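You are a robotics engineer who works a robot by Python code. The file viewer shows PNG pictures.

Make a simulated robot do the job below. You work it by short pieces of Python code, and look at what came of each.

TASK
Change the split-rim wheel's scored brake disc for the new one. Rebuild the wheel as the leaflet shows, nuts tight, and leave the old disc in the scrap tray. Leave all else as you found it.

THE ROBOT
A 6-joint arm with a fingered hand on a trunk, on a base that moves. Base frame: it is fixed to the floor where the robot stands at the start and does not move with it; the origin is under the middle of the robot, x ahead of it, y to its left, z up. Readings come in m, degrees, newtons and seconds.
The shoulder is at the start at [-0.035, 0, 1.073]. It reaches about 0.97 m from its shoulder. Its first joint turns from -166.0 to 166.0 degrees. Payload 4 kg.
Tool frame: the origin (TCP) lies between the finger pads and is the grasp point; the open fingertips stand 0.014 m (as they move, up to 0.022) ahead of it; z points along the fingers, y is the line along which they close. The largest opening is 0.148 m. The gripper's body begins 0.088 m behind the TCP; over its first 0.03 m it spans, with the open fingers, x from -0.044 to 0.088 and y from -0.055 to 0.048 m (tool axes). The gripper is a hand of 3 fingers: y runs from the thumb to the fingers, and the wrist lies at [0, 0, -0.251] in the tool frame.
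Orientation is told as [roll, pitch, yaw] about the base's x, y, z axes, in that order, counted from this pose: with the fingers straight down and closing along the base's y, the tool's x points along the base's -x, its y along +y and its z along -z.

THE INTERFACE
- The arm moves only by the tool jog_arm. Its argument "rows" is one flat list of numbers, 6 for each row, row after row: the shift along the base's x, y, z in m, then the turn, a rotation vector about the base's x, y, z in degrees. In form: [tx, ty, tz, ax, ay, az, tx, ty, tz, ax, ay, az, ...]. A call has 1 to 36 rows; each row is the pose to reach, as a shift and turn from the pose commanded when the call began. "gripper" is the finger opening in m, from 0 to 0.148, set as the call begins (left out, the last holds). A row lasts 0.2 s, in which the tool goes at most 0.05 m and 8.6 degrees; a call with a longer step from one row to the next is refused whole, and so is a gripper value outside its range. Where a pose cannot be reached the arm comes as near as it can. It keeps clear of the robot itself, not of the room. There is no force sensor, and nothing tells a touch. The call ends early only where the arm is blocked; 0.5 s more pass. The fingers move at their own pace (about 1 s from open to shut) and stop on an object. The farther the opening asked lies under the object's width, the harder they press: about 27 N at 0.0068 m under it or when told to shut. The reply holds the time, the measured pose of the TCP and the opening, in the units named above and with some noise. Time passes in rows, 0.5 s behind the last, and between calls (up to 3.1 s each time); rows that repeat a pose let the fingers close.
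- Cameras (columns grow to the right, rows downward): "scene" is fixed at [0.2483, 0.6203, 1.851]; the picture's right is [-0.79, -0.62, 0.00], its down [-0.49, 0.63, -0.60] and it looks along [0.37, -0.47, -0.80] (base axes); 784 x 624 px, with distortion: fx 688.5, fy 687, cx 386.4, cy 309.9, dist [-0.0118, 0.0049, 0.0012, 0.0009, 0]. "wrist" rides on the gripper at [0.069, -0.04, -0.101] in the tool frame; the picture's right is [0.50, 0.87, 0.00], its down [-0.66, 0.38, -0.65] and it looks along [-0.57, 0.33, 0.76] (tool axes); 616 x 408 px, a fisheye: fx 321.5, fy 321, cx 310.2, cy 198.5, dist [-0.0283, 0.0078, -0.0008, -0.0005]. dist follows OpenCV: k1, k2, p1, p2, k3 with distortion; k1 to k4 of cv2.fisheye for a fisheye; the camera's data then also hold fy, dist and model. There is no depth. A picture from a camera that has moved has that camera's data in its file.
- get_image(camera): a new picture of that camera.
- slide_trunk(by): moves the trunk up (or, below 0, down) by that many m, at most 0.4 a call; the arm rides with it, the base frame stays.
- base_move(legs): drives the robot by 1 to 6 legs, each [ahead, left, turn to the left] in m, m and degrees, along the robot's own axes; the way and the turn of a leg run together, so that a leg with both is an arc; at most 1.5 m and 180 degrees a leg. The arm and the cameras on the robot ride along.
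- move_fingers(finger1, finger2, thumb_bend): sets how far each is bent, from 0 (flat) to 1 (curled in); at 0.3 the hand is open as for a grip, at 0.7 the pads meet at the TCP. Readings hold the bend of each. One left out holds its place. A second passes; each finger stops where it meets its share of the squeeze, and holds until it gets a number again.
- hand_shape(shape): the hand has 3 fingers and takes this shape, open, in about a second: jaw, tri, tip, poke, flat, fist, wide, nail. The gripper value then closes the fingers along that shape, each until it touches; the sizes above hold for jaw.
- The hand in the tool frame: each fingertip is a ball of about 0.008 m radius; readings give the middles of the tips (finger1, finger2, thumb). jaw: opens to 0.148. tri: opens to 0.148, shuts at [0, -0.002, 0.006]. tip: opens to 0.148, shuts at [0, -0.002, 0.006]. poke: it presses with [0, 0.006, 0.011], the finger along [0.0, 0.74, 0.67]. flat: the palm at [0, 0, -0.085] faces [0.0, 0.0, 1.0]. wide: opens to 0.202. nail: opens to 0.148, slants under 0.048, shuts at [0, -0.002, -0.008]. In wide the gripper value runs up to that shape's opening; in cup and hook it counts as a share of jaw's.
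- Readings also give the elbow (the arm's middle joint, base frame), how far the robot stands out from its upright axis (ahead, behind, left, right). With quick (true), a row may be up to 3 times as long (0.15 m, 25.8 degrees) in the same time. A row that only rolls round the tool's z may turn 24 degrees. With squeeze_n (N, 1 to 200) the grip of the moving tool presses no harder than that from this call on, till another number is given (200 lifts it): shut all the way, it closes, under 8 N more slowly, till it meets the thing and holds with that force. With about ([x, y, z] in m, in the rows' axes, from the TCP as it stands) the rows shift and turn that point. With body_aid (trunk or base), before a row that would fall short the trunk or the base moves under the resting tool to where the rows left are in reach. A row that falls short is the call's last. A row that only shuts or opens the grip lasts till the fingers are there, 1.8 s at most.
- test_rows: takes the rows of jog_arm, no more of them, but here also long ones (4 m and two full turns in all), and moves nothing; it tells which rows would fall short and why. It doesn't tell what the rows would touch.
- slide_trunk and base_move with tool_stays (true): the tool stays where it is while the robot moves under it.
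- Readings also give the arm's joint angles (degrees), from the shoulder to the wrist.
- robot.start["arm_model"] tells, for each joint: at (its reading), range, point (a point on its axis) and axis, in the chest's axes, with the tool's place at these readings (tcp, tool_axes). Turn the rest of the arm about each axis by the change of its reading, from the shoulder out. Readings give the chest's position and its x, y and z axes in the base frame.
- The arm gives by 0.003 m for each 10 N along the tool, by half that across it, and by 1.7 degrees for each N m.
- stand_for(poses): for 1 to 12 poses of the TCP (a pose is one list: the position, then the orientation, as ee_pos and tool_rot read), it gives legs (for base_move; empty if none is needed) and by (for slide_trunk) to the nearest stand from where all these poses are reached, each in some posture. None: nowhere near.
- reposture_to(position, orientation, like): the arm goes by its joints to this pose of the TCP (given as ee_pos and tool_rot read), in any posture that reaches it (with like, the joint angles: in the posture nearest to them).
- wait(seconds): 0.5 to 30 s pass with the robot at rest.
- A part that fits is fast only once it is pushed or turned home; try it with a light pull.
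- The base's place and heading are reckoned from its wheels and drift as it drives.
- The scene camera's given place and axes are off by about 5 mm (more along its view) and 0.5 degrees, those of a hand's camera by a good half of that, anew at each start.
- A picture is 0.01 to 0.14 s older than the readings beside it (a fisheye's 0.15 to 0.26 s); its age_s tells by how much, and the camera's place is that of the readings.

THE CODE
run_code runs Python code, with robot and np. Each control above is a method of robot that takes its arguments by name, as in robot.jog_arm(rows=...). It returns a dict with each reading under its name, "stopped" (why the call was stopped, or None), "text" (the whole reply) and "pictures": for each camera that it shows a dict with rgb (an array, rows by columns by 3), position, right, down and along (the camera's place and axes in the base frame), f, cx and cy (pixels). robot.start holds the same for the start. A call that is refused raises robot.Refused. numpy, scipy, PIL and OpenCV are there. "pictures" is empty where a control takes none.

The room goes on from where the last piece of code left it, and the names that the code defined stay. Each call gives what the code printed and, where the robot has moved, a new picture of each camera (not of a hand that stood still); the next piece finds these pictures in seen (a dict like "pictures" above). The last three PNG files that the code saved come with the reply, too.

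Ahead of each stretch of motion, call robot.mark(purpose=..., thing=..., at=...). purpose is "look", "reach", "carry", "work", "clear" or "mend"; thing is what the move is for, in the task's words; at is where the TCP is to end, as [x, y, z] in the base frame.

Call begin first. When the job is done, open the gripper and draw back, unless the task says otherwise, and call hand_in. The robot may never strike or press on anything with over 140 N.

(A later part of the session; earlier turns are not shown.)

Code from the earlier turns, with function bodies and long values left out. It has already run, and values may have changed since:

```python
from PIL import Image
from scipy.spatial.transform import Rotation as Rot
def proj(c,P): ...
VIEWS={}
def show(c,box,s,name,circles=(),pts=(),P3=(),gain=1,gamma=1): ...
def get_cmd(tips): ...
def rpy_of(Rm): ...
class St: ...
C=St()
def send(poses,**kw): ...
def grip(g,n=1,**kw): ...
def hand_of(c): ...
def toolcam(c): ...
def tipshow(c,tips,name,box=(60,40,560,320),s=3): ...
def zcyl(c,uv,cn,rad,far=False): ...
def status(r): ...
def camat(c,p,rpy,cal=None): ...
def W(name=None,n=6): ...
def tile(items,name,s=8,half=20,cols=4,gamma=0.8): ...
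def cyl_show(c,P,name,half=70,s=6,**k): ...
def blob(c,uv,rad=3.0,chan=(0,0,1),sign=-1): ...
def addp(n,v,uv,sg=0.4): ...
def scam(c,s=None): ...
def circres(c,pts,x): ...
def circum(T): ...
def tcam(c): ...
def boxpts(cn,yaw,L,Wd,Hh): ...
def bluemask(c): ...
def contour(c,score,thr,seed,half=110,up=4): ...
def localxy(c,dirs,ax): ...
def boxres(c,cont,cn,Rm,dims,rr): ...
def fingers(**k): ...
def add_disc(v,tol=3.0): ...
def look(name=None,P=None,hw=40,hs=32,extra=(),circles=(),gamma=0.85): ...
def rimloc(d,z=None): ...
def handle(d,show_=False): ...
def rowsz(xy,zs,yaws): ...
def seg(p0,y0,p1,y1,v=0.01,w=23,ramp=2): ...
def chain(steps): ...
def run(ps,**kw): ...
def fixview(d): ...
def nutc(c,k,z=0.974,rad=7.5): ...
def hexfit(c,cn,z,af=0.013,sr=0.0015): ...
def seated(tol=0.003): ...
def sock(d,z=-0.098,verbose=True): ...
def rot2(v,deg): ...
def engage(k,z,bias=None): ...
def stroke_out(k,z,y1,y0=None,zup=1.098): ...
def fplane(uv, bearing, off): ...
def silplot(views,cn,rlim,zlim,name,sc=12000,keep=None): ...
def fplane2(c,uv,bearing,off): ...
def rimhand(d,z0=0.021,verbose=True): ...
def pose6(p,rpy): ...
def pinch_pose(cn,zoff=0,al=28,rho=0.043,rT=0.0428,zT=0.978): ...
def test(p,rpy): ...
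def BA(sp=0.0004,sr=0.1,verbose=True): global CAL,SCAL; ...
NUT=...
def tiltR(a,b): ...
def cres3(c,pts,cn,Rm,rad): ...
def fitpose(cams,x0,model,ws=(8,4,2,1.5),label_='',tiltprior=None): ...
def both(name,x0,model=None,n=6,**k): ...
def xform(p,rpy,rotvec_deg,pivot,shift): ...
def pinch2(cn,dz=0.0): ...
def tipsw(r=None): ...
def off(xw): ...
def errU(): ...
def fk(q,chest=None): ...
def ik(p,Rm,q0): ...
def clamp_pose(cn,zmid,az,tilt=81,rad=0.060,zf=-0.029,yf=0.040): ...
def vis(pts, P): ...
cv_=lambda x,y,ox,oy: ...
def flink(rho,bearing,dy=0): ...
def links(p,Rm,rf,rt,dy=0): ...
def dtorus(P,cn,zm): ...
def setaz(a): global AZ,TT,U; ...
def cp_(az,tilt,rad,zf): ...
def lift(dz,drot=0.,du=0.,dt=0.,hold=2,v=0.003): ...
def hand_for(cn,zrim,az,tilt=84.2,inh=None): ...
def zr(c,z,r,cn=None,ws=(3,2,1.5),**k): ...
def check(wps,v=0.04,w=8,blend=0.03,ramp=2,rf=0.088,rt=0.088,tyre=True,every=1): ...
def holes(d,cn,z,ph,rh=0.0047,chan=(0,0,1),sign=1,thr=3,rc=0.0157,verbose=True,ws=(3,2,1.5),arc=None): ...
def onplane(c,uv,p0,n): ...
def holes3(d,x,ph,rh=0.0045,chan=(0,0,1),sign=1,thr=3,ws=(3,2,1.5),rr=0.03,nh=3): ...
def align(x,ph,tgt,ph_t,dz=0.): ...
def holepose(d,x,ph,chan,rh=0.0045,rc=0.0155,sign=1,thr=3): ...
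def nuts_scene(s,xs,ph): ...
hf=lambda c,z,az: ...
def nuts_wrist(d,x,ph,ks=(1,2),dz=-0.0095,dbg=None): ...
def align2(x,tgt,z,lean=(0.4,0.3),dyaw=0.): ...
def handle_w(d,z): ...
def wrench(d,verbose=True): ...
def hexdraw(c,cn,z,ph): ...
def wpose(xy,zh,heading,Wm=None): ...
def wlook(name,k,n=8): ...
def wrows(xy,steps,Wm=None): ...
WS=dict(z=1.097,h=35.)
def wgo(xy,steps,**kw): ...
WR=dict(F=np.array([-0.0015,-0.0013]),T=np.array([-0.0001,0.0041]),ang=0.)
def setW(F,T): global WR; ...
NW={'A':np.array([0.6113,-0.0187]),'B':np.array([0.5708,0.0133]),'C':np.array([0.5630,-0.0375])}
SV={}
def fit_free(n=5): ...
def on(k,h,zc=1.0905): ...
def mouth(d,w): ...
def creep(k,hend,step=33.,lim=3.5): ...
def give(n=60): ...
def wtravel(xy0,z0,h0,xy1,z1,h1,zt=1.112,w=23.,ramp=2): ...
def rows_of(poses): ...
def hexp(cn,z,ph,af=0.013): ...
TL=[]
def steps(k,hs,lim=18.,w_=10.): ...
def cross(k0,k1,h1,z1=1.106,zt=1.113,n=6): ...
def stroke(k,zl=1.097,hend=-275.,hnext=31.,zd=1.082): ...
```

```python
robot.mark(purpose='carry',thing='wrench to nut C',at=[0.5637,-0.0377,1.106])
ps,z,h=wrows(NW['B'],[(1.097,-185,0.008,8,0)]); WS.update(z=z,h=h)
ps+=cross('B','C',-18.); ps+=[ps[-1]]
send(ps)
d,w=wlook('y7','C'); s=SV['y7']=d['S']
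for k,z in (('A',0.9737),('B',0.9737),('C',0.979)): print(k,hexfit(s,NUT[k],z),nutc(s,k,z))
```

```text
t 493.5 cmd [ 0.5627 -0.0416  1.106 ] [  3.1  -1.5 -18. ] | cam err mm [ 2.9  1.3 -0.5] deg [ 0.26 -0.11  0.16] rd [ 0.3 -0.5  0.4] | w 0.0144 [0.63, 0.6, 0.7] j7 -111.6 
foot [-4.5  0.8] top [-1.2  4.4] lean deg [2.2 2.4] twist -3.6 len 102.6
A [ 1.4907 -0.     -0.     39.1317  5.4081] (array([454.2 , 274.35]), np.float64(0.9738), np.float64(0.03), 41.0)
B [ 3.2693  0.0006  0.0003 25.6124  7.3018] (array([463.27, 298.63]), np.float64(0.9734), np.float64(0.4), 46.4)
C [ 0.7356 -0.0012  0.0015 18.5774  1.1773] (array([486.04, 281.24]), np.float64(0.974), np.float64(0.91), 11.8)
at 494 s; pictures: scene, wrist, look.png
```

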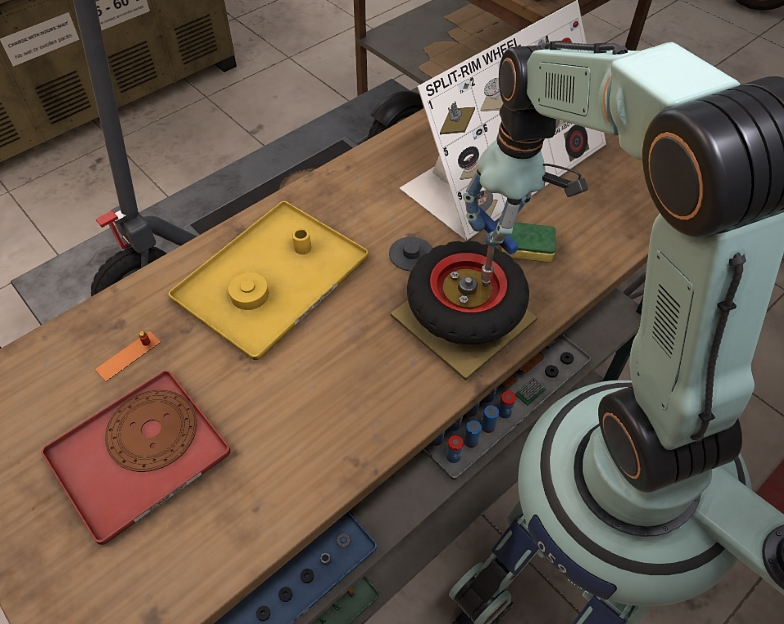

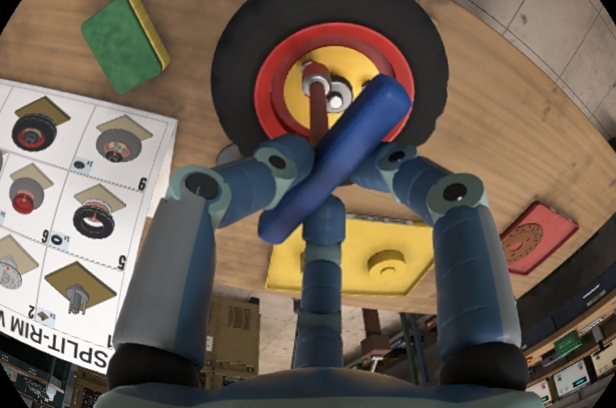

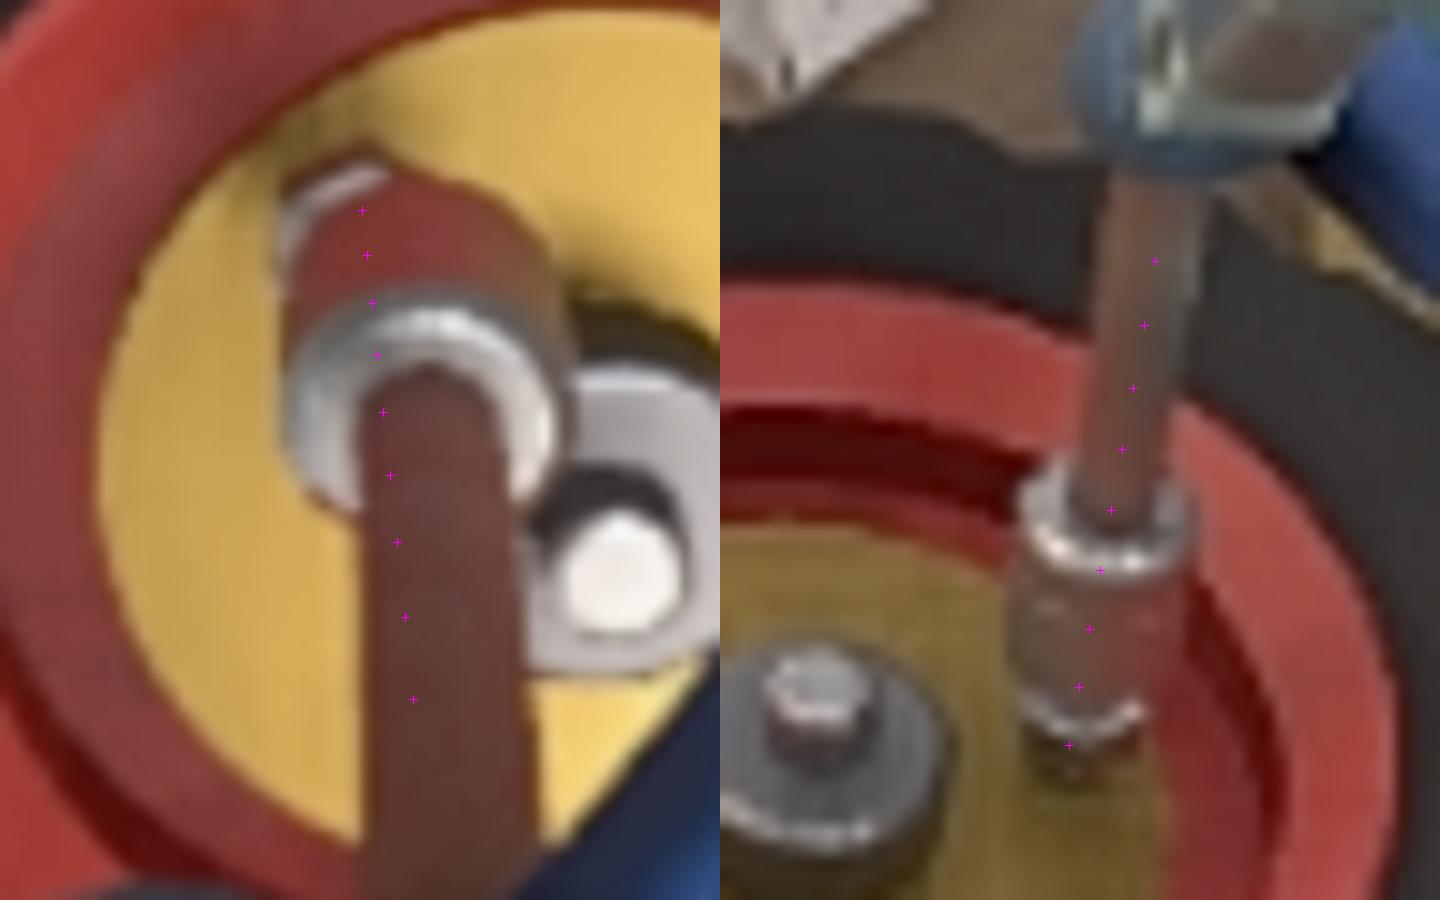

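```python
def world(d,q):
    p,rpy=d['cmd']; return p+Rot.from_euler('xyz',rpy,degrees=True).as_matrix()@np.array(q)
out=[]
for key,zs in (('y0',[-0.093]),('y2',[-0.093]),('y7',[-0.093,-0.095])):
    d=VIEWS[key]; s=SV[key]
    for z in zs:
        F=sock(d,z=z,verbose=False); P=world(d,np.r_[F,z]); u=proj(s,P)[0]; print(key,z,F,P,u)
        b=np.round(u); show(s,(b[0]-10,b[1]-12,b[0]+10,b[1]+18),20,'tmp.jpg',gamma=0.8,circles=[(P,0.0095),(P-[0,0,0.020],0.0095)],P3=[P]); out.append(np.array(Image.open('tmp.jpg')))
Image.fromarray(np.hstack(out)).save('a.png')
```

```text
y0 -0.093 [-0.0023 -0.0015] [ 0.6116 -0.0189  1.016 ] [456.5835 257.5502]
y2 -0.093 [-0.0023 -0.0014] [0.5715 0.0136 1.0131] [465.7377 283.1813]
y7 -0.093 [-0.0045  0.0008] [ 0.5626 -0.0353  1.0131] [487.7076 266.9749]
y7 -0.095 [-0.0039  0.0012] [ 0.5634 -0.0351  1.0111] [487.0644 267.6447]
at 494 s; pictures: a.png
```

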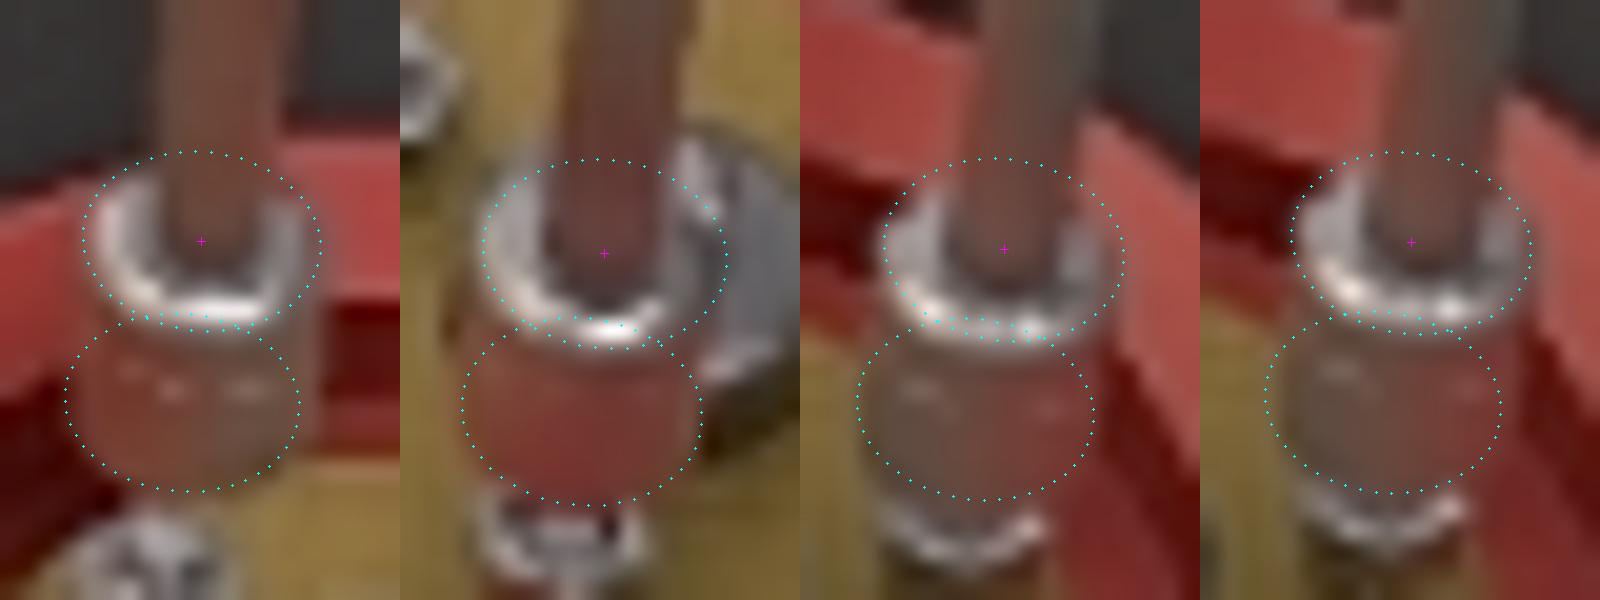

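```python
OF=np.array([0.0003,0.0002]); OT=np.array([0.00075,0.0004])
def fit_free(n=5,tol=0.0025):
    d=W(n=n); w=wrench(d); F=w['F']+OF; T=w['T']+OT
    assert np.linalg.norm(F-WR['F'])<tol and np.linalg.norm(T-WR['T'])<tol
    setW(F,T); return w
w=fit_free(8,0.004)
robot.mark(purpose='work',thing='nut C',at=[0.5637,-0.0377,1.083])
on('C',-17.,1.0922)
d,w=wlook('y8','C')
```

```text
foot [-4.5  0.8] top [-1.3  4.5] lean deg [2.2 2.4] twist -3.5 len 102.4
t 494.6 cmd [ 0.5624 -0.0428  1.0877] [  2.6  -2.5 -17. ] | cam err mm [ 2.3  0.2 -0.2] deg [ 0.06 -0.15  0.1 ] rd [0.5 0.1 0.1] | w 0.0144 [0.63, 0.6, 0.7] j7 -112.7 
   tips [[0.0109, 0.0177, 0.0085], [-0.0179, 0.0173, 0.0083], [0.0003, -0.0087, 0.0071]] finger twist 0.8
   high by -0.0 mm
foot [-3.7  0.9] top [-1.2  4.5] lean deg [1.7 2.5] twist -3.4 len 102.8
at 495 s; pictures: scene, wrist, look.png
```

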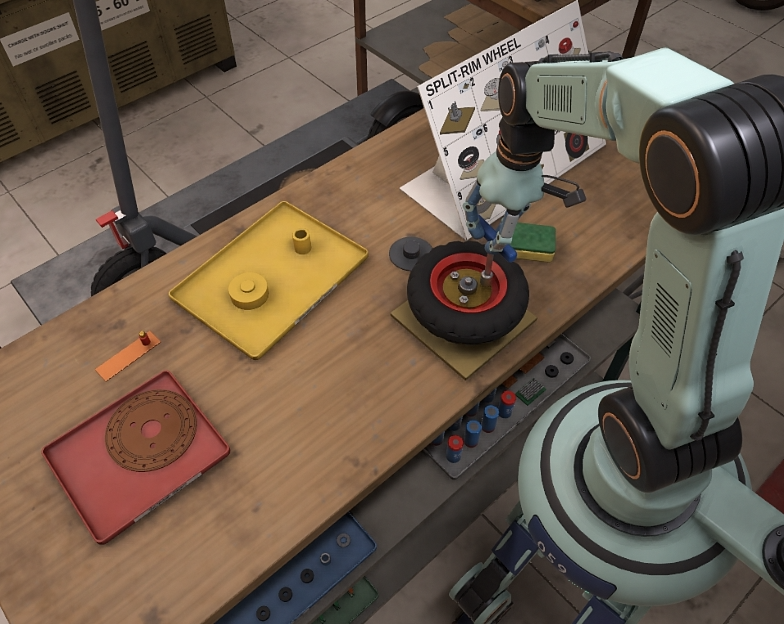

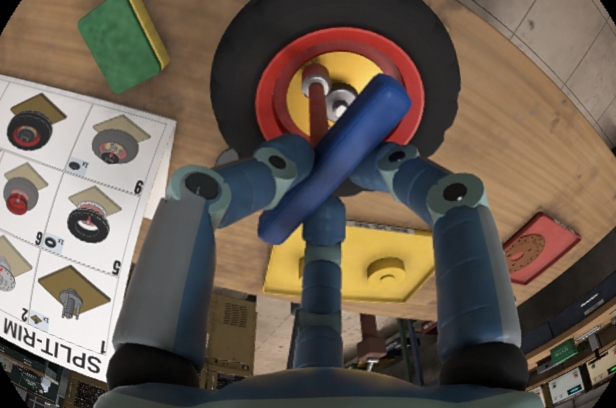

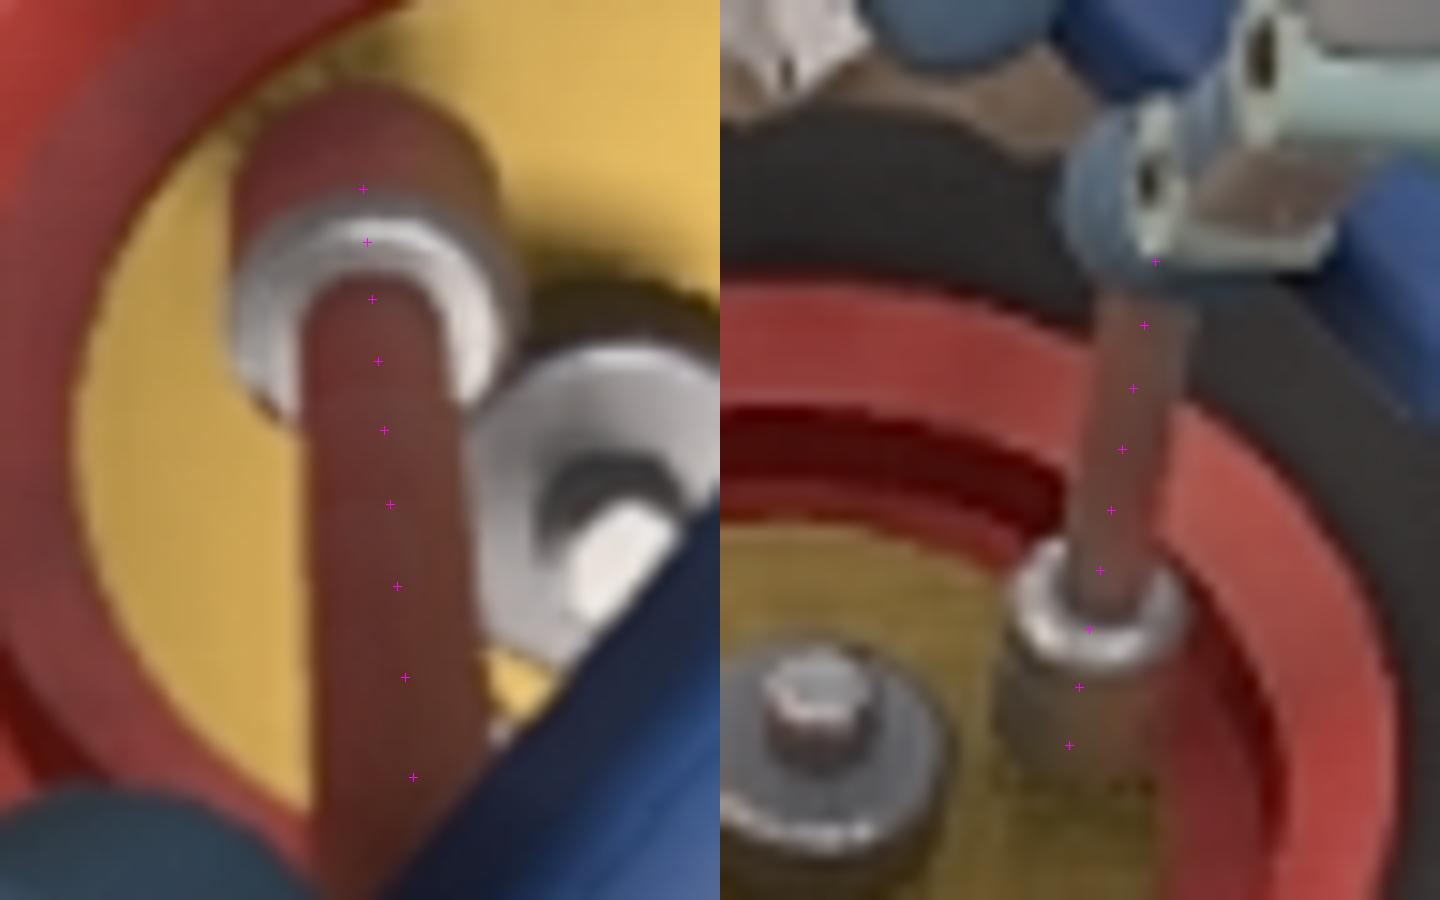

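```python
ps,_,_=wrows(NW['C'],[(1.083,WS['h'],0.006),(1.083,-280),(1.098,-279,0.008),(1.098,26)])
t_=robot.test_rows(rows=rows_of(ps[:36]))['text']; print(len(ps),t_)
assert 'short' not in t_
w=stroke('C',1.098,-280.,26.,1.083)
```

```text
31 every row is in reach
fingertips at the last pose, as now bent (base frame): [[0.548, -0.03, 1.09], [0.575, -0.018, 1.09], [0.57, -0.05, 1.09]]
Traceback (most recent call last):
  File "code201", line 5, in <module>
    w=stroke('C',1.098,-280.,26.,1.083)
  File "code190", line 3, in stroke
    wgo(NW[k],[(zd,WS['h'],0.006),(zd,hend),(zl,hend+1,0.008),(zl,hnext)])
    ~~~^^^^^^^^^^^^^^^^^^^^^^^^^^^^^^^^^^^^^^^^^^^^^^^^^^^^^^^^^^^^^^^^^^^
  File "code156", line 18, in wgo
    r=send(ps[:36],**kw); ps=ps[36:]
  File "code12", line 28, in send
    r=robot.jog_arm(rows=rows,**kw); C.r=r
Refused: row 4 steps farther than a row can; nothing moved
at 495 s; pictures: scene, wrist
```

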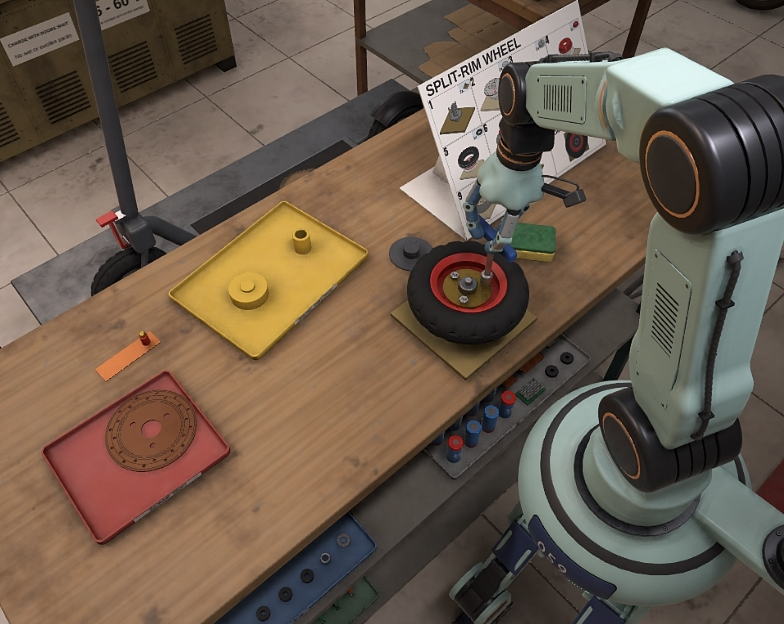

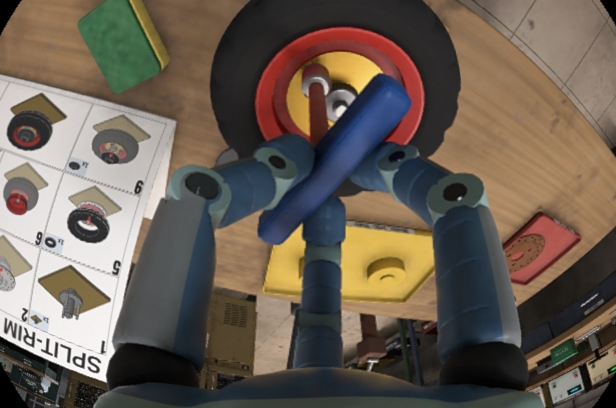

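```python
def wmax():
    r=np.linalg.norm(wpose(np.zeros(2),1.08,0)[0][:2]); return min(23.,np.degrees(0.00185/r))
def stroke(k,zl=1.098,hend=-280.,hnext=26.,zd=1.083):
    w_=wmax(); wgo(NW[k],[(zd,WS['h'],0.006),(zd,hend,0.007,w_),(zl,hend+1,0.008),(zl,hnext,0.007,w_)])
    return fit_free()
print(wmax())
w=stroke('C')
```

```text
20.259278471405604
t 501.9 cmd [ 0.5662 -0.0423  1.098 ] [ 2.6 -2.5 26. ] | cam err mm [0.1 1.8 0.8] deg [ 0.11 -0.11  0.14] rd [-1.4  0.5  0.5] | w 0.0148 [0.63, 0.6, 0.7] j7 -155.1 
   tips [[0.0118, 0.0187, 0.0086], [-0.0179, 0.0173, 0.0083], [0.0003, -0.0087, 0.0071]] finger twist 2.7
foot [-4.   0.4] top [-0.9  4.6] lean deg [2.1 2.9] twist -3.0 len 103.2
at 502 s; pictures: scene, wrist
```

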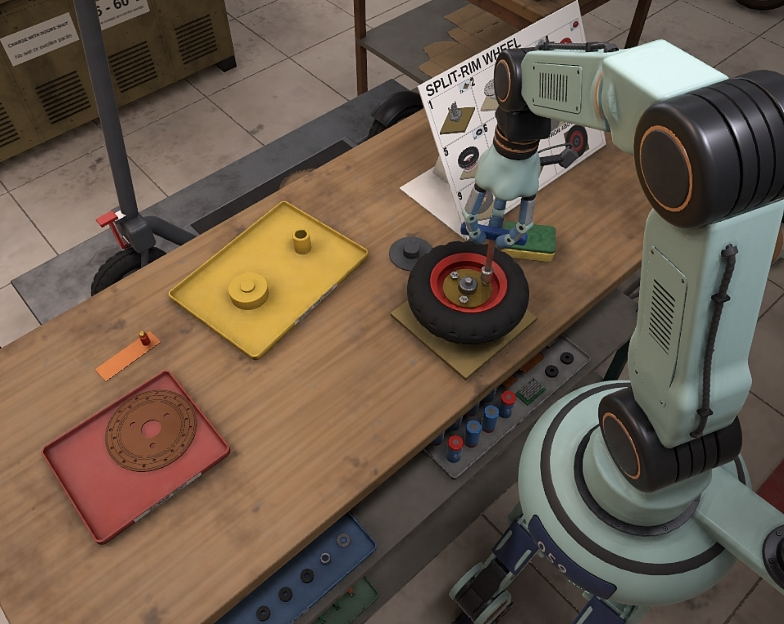

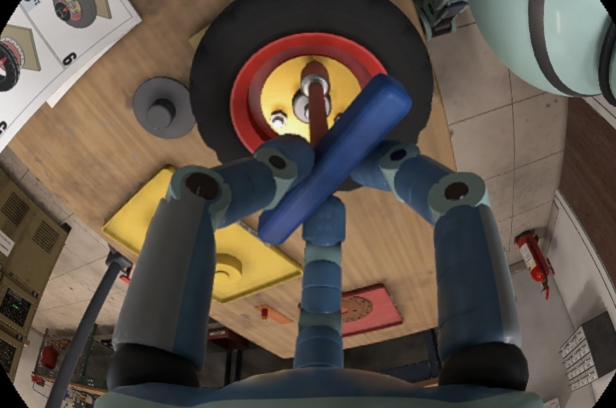

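```python
NC=1
for zc,zl in ((1.091,1.097),(1.090,1.096),(1.089,1.096)):
    on('C',26.,zc); stroke('C',zl,zd=1.0828); NC+=1
print('strokes',NC)
d,w=wlook('y9','C')
```

```text
t 503.0 cmd [ 0.5659 -0.0427  1.0865] [ 3.  -2.4 26. ] | cam err mm [ 1.  -0.3 -0.2] deg [ 0.28 -0.07 -0.08] rd [-0.3 -0.8  0.5] | w 0.0148 [0.63, 0.6, 0.7] j7 -155.5 
   tips [[0.0118, 0.0187, 0.0086], [-0.0179, 0.0173, 0.0083], [0.0003, -0.0087, 0.0071]] finger twist 2.7
   high by 0.2 mm
t 510.6 cmd [ 0.565 -0.043  1.097] [ 3.  -2.4 16.5] | cam err mm [1.6 0.4 0.8] deg [-0.04 -0.2   0.2 ] rd [-1.2 -1.6 -0.8] | w 0.0151 [0.62, 0.6, 0.7] j7 -146.3 
t 511.2 cmd [ 0.5659 -0.0427  1.097 ] [ 3.  -2.4 26. ] | cam err mm [ 1.6  0.5 -0.9] deg [-0.13 -0.19  0.36] rd [ 0.3 -0.1  0.1] | w 0.0151 [0.62, 0.6, 0.7] j7 -155.5 
   tips [[0.0127, 0.018, 0.0078], [-0.0179, 0.0173, 0.0083], [0.0003, -0.0087, 0.0071]] finger twist 1.3
foot [-3.6 -0.2] top [-1.2  4.6] lean deg [1.6 3.2] twist -3.0 len 102.6
t 512.1 cmd [ 0.5662 -0.0425  1.0854] [ 3.4 -1.9 26. ] | cam err mm [1.2 1.9 0.7] deg [-0.03 -0.03  0.23] rd [-1.7  0.5 -0.2] | w 0.0151 [0.62, 0.6, 0.7] j7 -155.3 
   tips [[0.0127, 0.018, 0.0078], [-0.0179, 0.0173, 0.0083], [0.0003, -0.0087, 0.0071]] finger twist 1.3
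   high by 0.2 mm
t 519.9 cmd [ 0.5654 -0.0429  1.0959] [ 3.4 -1.9 16.5] | cam err mm [ 0.8  1.6 -0.6] deg [ 0.2  -0.07 -0.08] rd [-0.2 -0.6 -0. ] | w 0.0151 [0.62, 0.6, 0.7] j7 -145.9 
t 520.5 cmd [ 0.5662 -0.0425  1.0959] [ 3.4 -1.9 26. ] | cam err mm [1.5 1.3 0.6] deg [ 0.24 -0.16 -0.06] rd [-0.7  1.1  0.2] | w 0.0151 [0.62, 0.6, 0.7] j7 -154.9 
   tips [[0.0127, 0.018, 0.0078], [-0.0179, 0.0173, 0.0083], [0.0003, -0.0087, 0.0071]] finger twist 1.3
foot [-3.4 -0.7] top [-0.9  4.6] lean deg [1.7 3.6] twist -2.8 len 103.4
t 521.5 cmd [ 0.5659 -0.0427  1.0845] [ 3.7 -2.  26. ] | cam err mm [ 2.1  1.7 -0.7] deg [-0.13  0.02 -0.09] rd [ 0.7  1.6 -0.1] | w 0.0151 [0.62, 0.6, 0.7] j7 -155.2 
   tips [[0.0127, 0.018, 0.0078], [-0.0179, 0.0173, 0.0083], [0.0003, -0.0087, 0.0071]] finger twist 1.3
   high by -0.4 mm
t 529.1 cmd [ 0.5651 -0.043   1.096 ] [ 3.7 -2.  16.5] | cam err mm [ 0.8  1.5 -0.6] deg [0.06 0.2  0.03] rd [-0.8  0.9  0.8] | w 0.0152 [0.62, 0.6, 0.7] j7 -146.2 
t 529.7 cmd [ 0.5659 -0.0427  1.096 ] [ 3.7 -2.  26. ] | cam err mm [ 2.   1.4 -0.6] deg [0.05 0.08 0.23] rd [ 0.2  0.1 -0.1] | w 0.0152 [0.62, 0.6, 0.7] j7 -155.2 
   tips [[0.0142, 0.0177, 0.0083], [-0.0179, 0.0173, 0.0083], [0.0003, -0.0087, 0.0071]] finger twist 0.7
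foot [-3.3 -0.9] top [-0.8  4.5] lean deg [1.7 3.7] twist -2.9 len 103.6
strokes 4
foot [-3.3 -0.9] top [-0.9  4.5] lean deg [1.6 3.7] twist -2.9 len 103.4
at 530 s; pictures: scene, wrist, look.png
```

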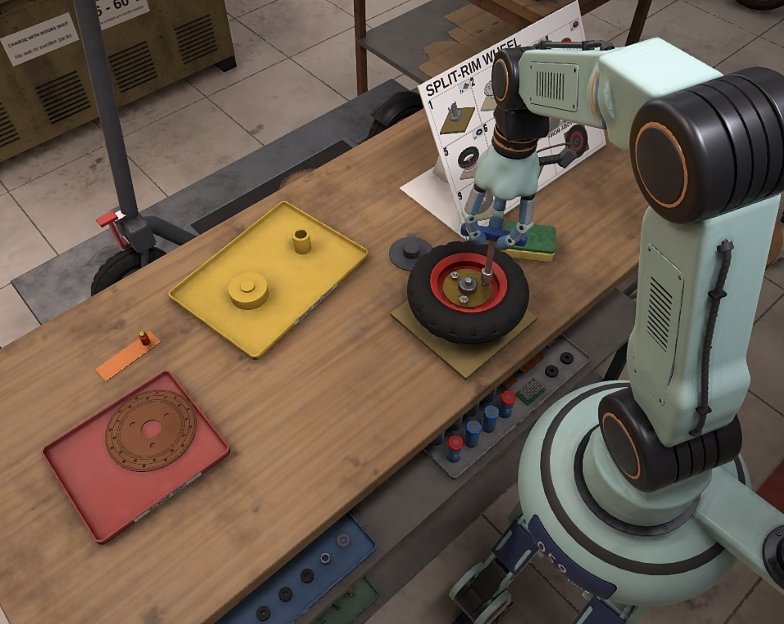

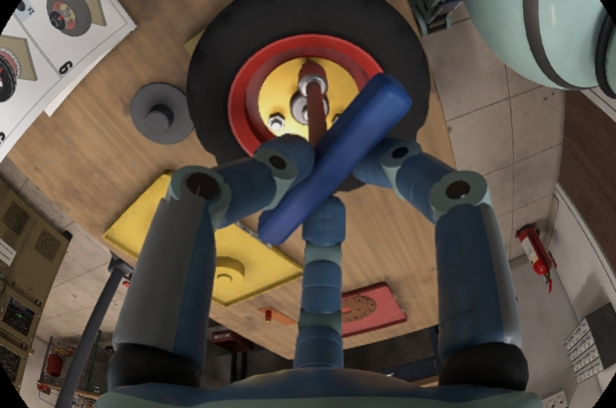

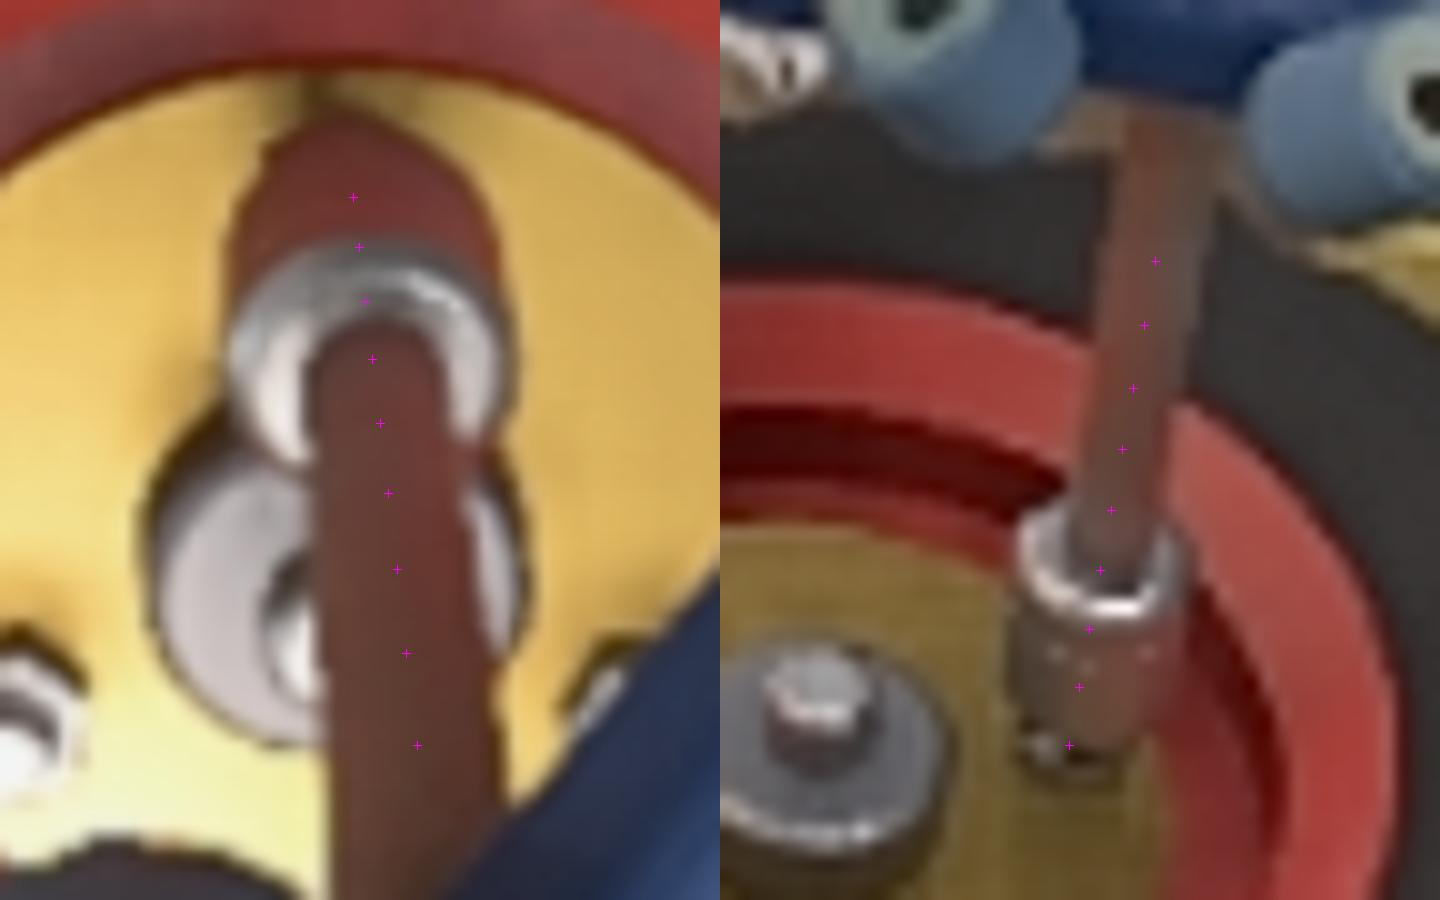

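```python
def steps(k,hs,lim=18.,w_=10.,zd=1.0823):
    for h in hs:
        tw=wgo(NW[k],[(zd,h,0.007,w_,0)]); w=wrench(W(n=5)); TL.append((k,h,w['ang'],tw,rpy_of(C.hR)[2]))
        print('   == hand %.0f twist %.1f handle %.1f'%(h,w['ang'],h+w['ang']))
        if w['ang']>lim: return True
    return False
on('C',26.,1.088)
wgo(NW['C'],[(1.0823,26.,0.006),(1.0823,-235.,0.007,wmax())]); w=wrench(W(n=4))
if w['ang']<8: steps('C',[-280],lim=15,w_=15.)
```

```text
t 530.7 cmd [ 0.5659 -0.0427  1.0835] [ 3.8 -2.  26. ] | cam err mm [ 0.8  1.1 -0.1] deg [-0.04  0.07  0.02] rd [-1.1  0.3  0.9] | w 0.0152 [0.62, 0.6, 0.7] j7 -155.3 
   tips [[0.0142, 0.0177, 0.0083], [-0.0179, 0.0173, 0.0083], [0.0003, -0.0087, 0.0071]] finger twist 0.7
   high by 0.4 mm
t 534.4 cmd [ 0.5683 -0.0348  1.0823] [   3.8   -2.  -235. ] | cam err mm [ 0.3  0.8 -0. ] deg [ 0.2  -0.23  0.1 ] rd [-0.5 -0.2  0. ] | w 0.0152 [0.62, 0.6, 0.7] j7 114.1 
   tips [[0.0142, 0.0177, 0.0083], [-0.0179, 0.0173, 0.0083], [0.0003, -0.0087, 0.0071]] finger twist 0.7
foot [-3.7 -0.3] top [-0.3  4.2] lean deg [2.3 3. ] twist -2.2 len 104.2
t 535.3 cmd [ 0.569  -0.0389  1.0823] [   3.8   -2.  -280. ] | cam err mm [-0.1  0.8 -0.5] deg [ 0.18 -0.34  0.26] rd [-2.1  0.  -0.1] | w 0.0148 [0.62, 0.6, 0.7] j7 154.5 
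   tips [[0.0147, 0.0167, 0.0102], [-0.0166, 0.0177, 0.0089], [0.0003, -0.0087, 0.0071]] finger twist -1.8
foot [-4.  -0.7] top [-1.  4.] lean deg [2.  3.2] twist 1.3 len 103.6
   == hand -280 twist 1.3 handle -278.7
at 535 s; pictures: scene, wrist
```

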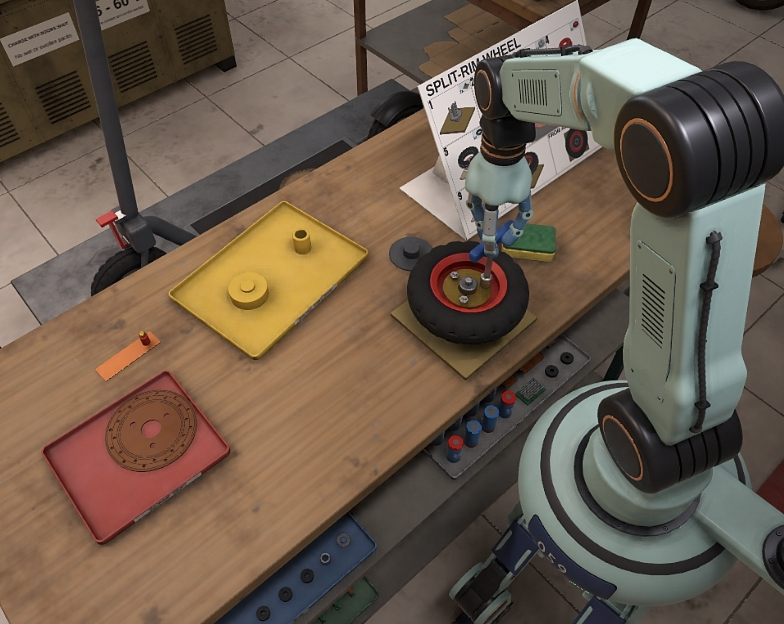

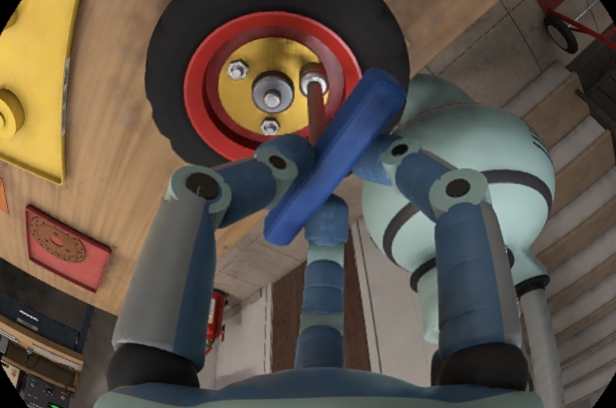

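```python
wgo(NW['C'],[(1.0823,-272,0.007,8,0),(1.096,-271,0.007,8,0),(1.096,-90.5,0.007,wmax())])
w=fit_free()
on('C',-92.7-w['ang'],1.0878)
steps('C',[-175],lim=22,w_=12.) or steps('C',[-205],lim=22,w_=7.5)
```

```text
t 538.5 cmd [ 0.5582 -0.0374  1.096 ] [  3.8  -2.  -90.5] | cam err mm [ 1.1 -0.8  0.7] deg [ 0.12 -0.15 -0.  ] rd [ 0.5  0.5 -0.3] | w 0.0153 [0.62, 0.6, 0.7] j7 -35.0 
   tips [[0.0159, 0.0178, 0.0083], [-0.0183, 0.0177, 0.0095], [0.0003, -0.0087, 0.0071]] finger twist 0.2
foot [-3.4 -1.2] top [-0.8  3.9] lean deg [1.7 3.4] twist 0.1 len 103.4
t 539.4 cmd [ 0.5589 -0.0372  1.0833] [  3.6  -2.  -92.8] | cam err mm [ 0.1 -1.4 -0.1] deg [ 0.2  -0.05  0.15] rd [-1.6 -0.5 -0.4] | w 0.0153 [0.62, 0.6, 0.7] j7 -32.8 
   tips [[0.0159, 0.0178, 0.0083], [-0.0183, 0.0177, 0.0095], [0.0003, -0.0087, 0.0071]] finger twist 0.2
   high by -0.3 mm
t 541.3 cmd [ 0.5635 -0.0329  1.0823] [   3.6   -2.  -175. ] | cam err mm [ 0.  -0.5  0.2] deg [ 0.1  -0.2   0.45] rd [ 1.  -0.8  0.4] | w 0.0139 [0.61, 0.61, 0.7] j7 55.8 
   tips [[0.0168, 0.0143, 0.0083], [-0.0142, 0.0223, 0.0082], [0.0003, -0.0087, 0.0071]] finger twist -14.5
foot [-3.3 -0.1] top [-2.3  4.1] lean deg [0.7 2.8] twist 14.8 len 105.9
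   == hand -175 twist 14.8 handle -160.2
t 542.5 cmd [ 0.566  -0.0334  1.0823] [   3.6   -2.  -205. ] | cam err mm [-0.4  1.3  0.3] deg [-0.11 -0.24  0.39] rd [-1.   0.4 -0.1] | w 0.0138 [0.61, 0.61, 0.7] j7 85.0 
   tips [[0.0176, 0.0145, 0.0091], [-0.013, 0.0219, 0.0076], [0.0003, -0.0087, 0.0071]] finger twist -13.6
foot [0. 0.] top [-3.   3.9] lean deg [-2.1  2.6] twist 16.5 len 104.9
   == hand -205 twist 16.5 handle -188.5
at 542 s; pictures: scene, wrist
```

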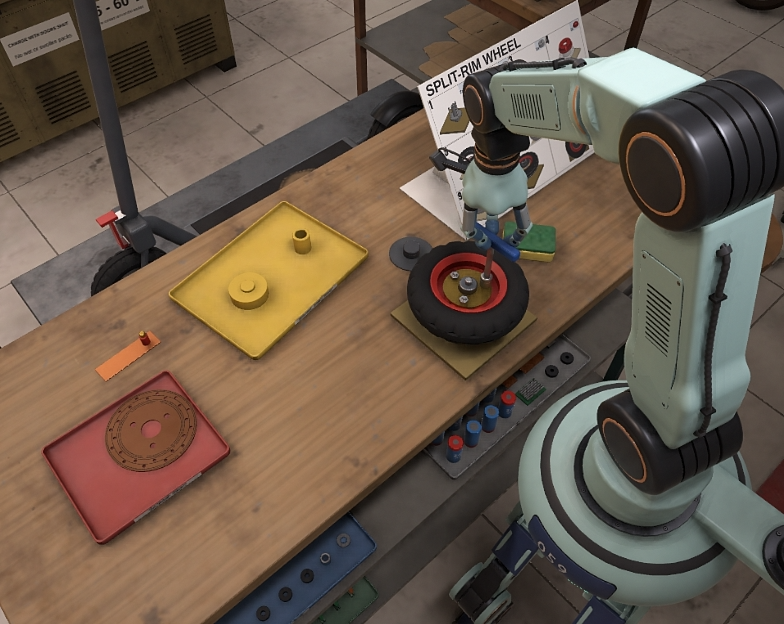

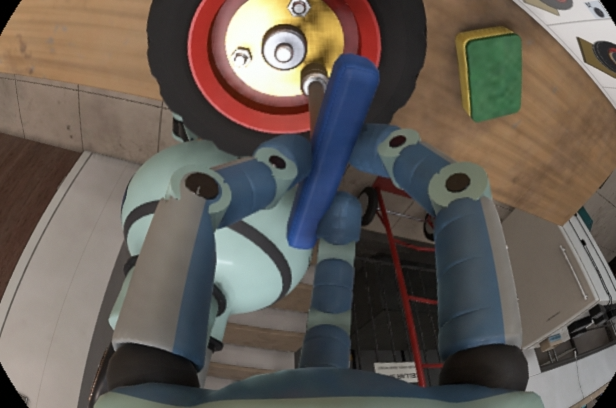

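```python
steps('C',[-226],lim=22,w_=7.)
```

```text
t 543.6 cmd [ 0.5673 -0.0345  1.0823] [   3.6   -2.  -226. ] | cam err mm [-1.2  1.1  1.2] deg [-0.17 -0.18  0.71] rd [ 0.6  1.  -0.2] | w 0.0134 [0.61, 0.61, 0.7] j7 104.6 
   tips [[0.018, 0.013, 0.0087], [-0.012, 0.0228, 0.0076], [0.0003, -0.0087, 0.0071]] finger twist -18.1
foot [ -1.2 -11.8] top [-3.2  3.8] lean deg [-1.3 10.5] twist 19.0 len 104.6
   == hand -226 twist 19.0 handle -207.0
at 544 s; pictures: scene, wrist
```

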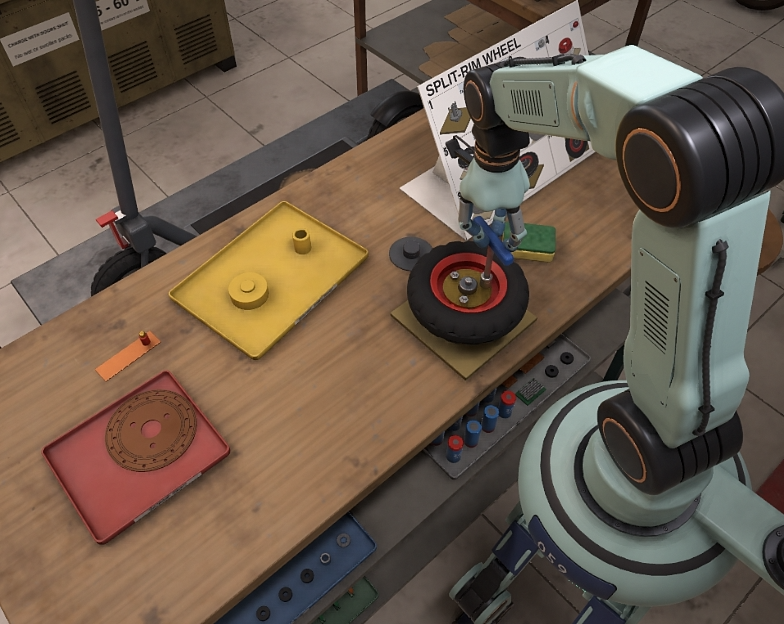

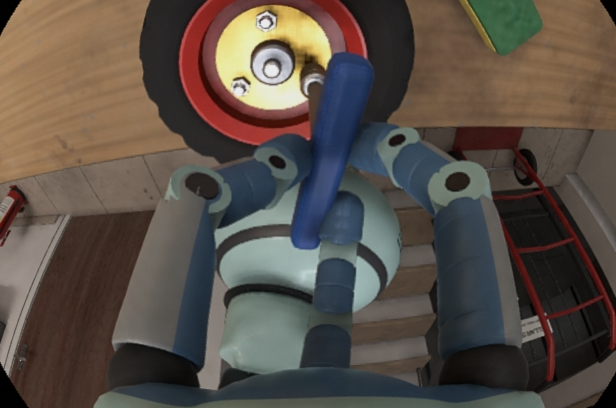

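```python
steps('C',[-242],lim=22,w_=8.)
```

```text
t 544.4 cmd [ 0.5681 -0.0357  1.0823] [   3.6   -2.  -242. ] | cam err mm [-1.2  3.1  0.5] deg [-0.28 -0.36  0.97] rd [-0.9  1.8  0.4] | w 0.0122 [0.62, 0.63, 0.7] j7 118.8 
   tips [[0.0175, 0.0111, 0.0091], [-0.0062, 0.0262, 0.0062], [0.0003, -0.0087, 0.0071]] finger twist -32.5
foot [ -0.3 -10.8] top [-4.3  3.4] lean deg [-2.7  9.6] twist 28.0 len 104.2
   == hand -242 twist 28.0 handle -214.0
at 544 s; pictures: scene, wrist
```

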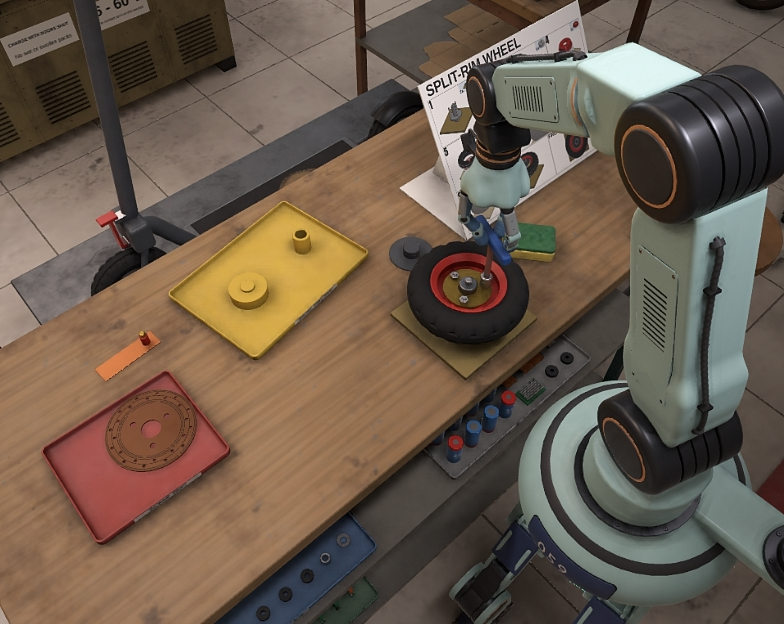

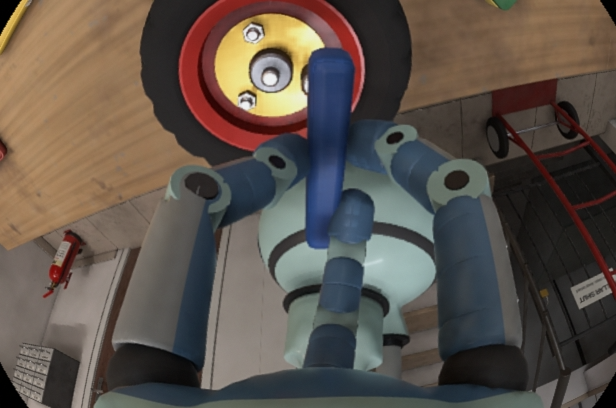

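```python
robot.mark(purpose='carry',thing='wrench to nut A',at=[0.612,-0.0184,1.104])
ps,z,h=wrows(NW['C'],[(1.0823,-205,0.007,8,0),(1.0823,-204.5,0.007,8,0),(1.098,-204,0.008,8,0)]); WS.update(z=z,h=h)
ps+=cross('C','A',-169.,z1=1.104); ps+=[ps[-1]]
send(ps)
d,w=wlook('y10','A'); s=SV['y10']=d['S']
for k,z in (('A',0.9737),('B',0.9737),('C',0.9737)): print(k,hexfit(s,NUT[k],z),nutc(s,k,z))
print(C.r['fingertips'])
```

```text
t 547.8 cmd [ 0.6113 -0.0136  1.104 ] [   3.6   -2.  -169. ] | cam err mm [ 0.7 -0.9  0.7] deg [ 0.03 -0.19  0.32] rd [0.7 0.2 1. ] | w 0.0137 [0.62, 0.6, 0.7] j7 55.1 
foot [-3.9 -1.8] top [-1.2  3.4] lean deg [1.8 3.5] twist 2.4 len 104.5
A [ 0.9449 -0.0003  0.0009 44.5746  1.9554] (array([453.24, 275.58]), np.float64(0.9703), np.float64(0.78), 18.3)
B [ 1.8458  0.0003  0.0006 26.01    5.0891] (array([463.3 , 298.76]), np.float64(0.9731), np.float64(0.35), 43.6)
C [ 1.5187 -0.0009  0.0006  2.5263  4.4248] (array([485.37, 281.72]), np.float64(0.9725), np.float64(0.33), 37.4)
[[0.0133, 0.0162, 0.0104], [-0.0171, 0.0181, 0.0096], [0.0003, -0.0087, 0.0071]]
at 548 s; pictures: scene, wrist, look.png
```

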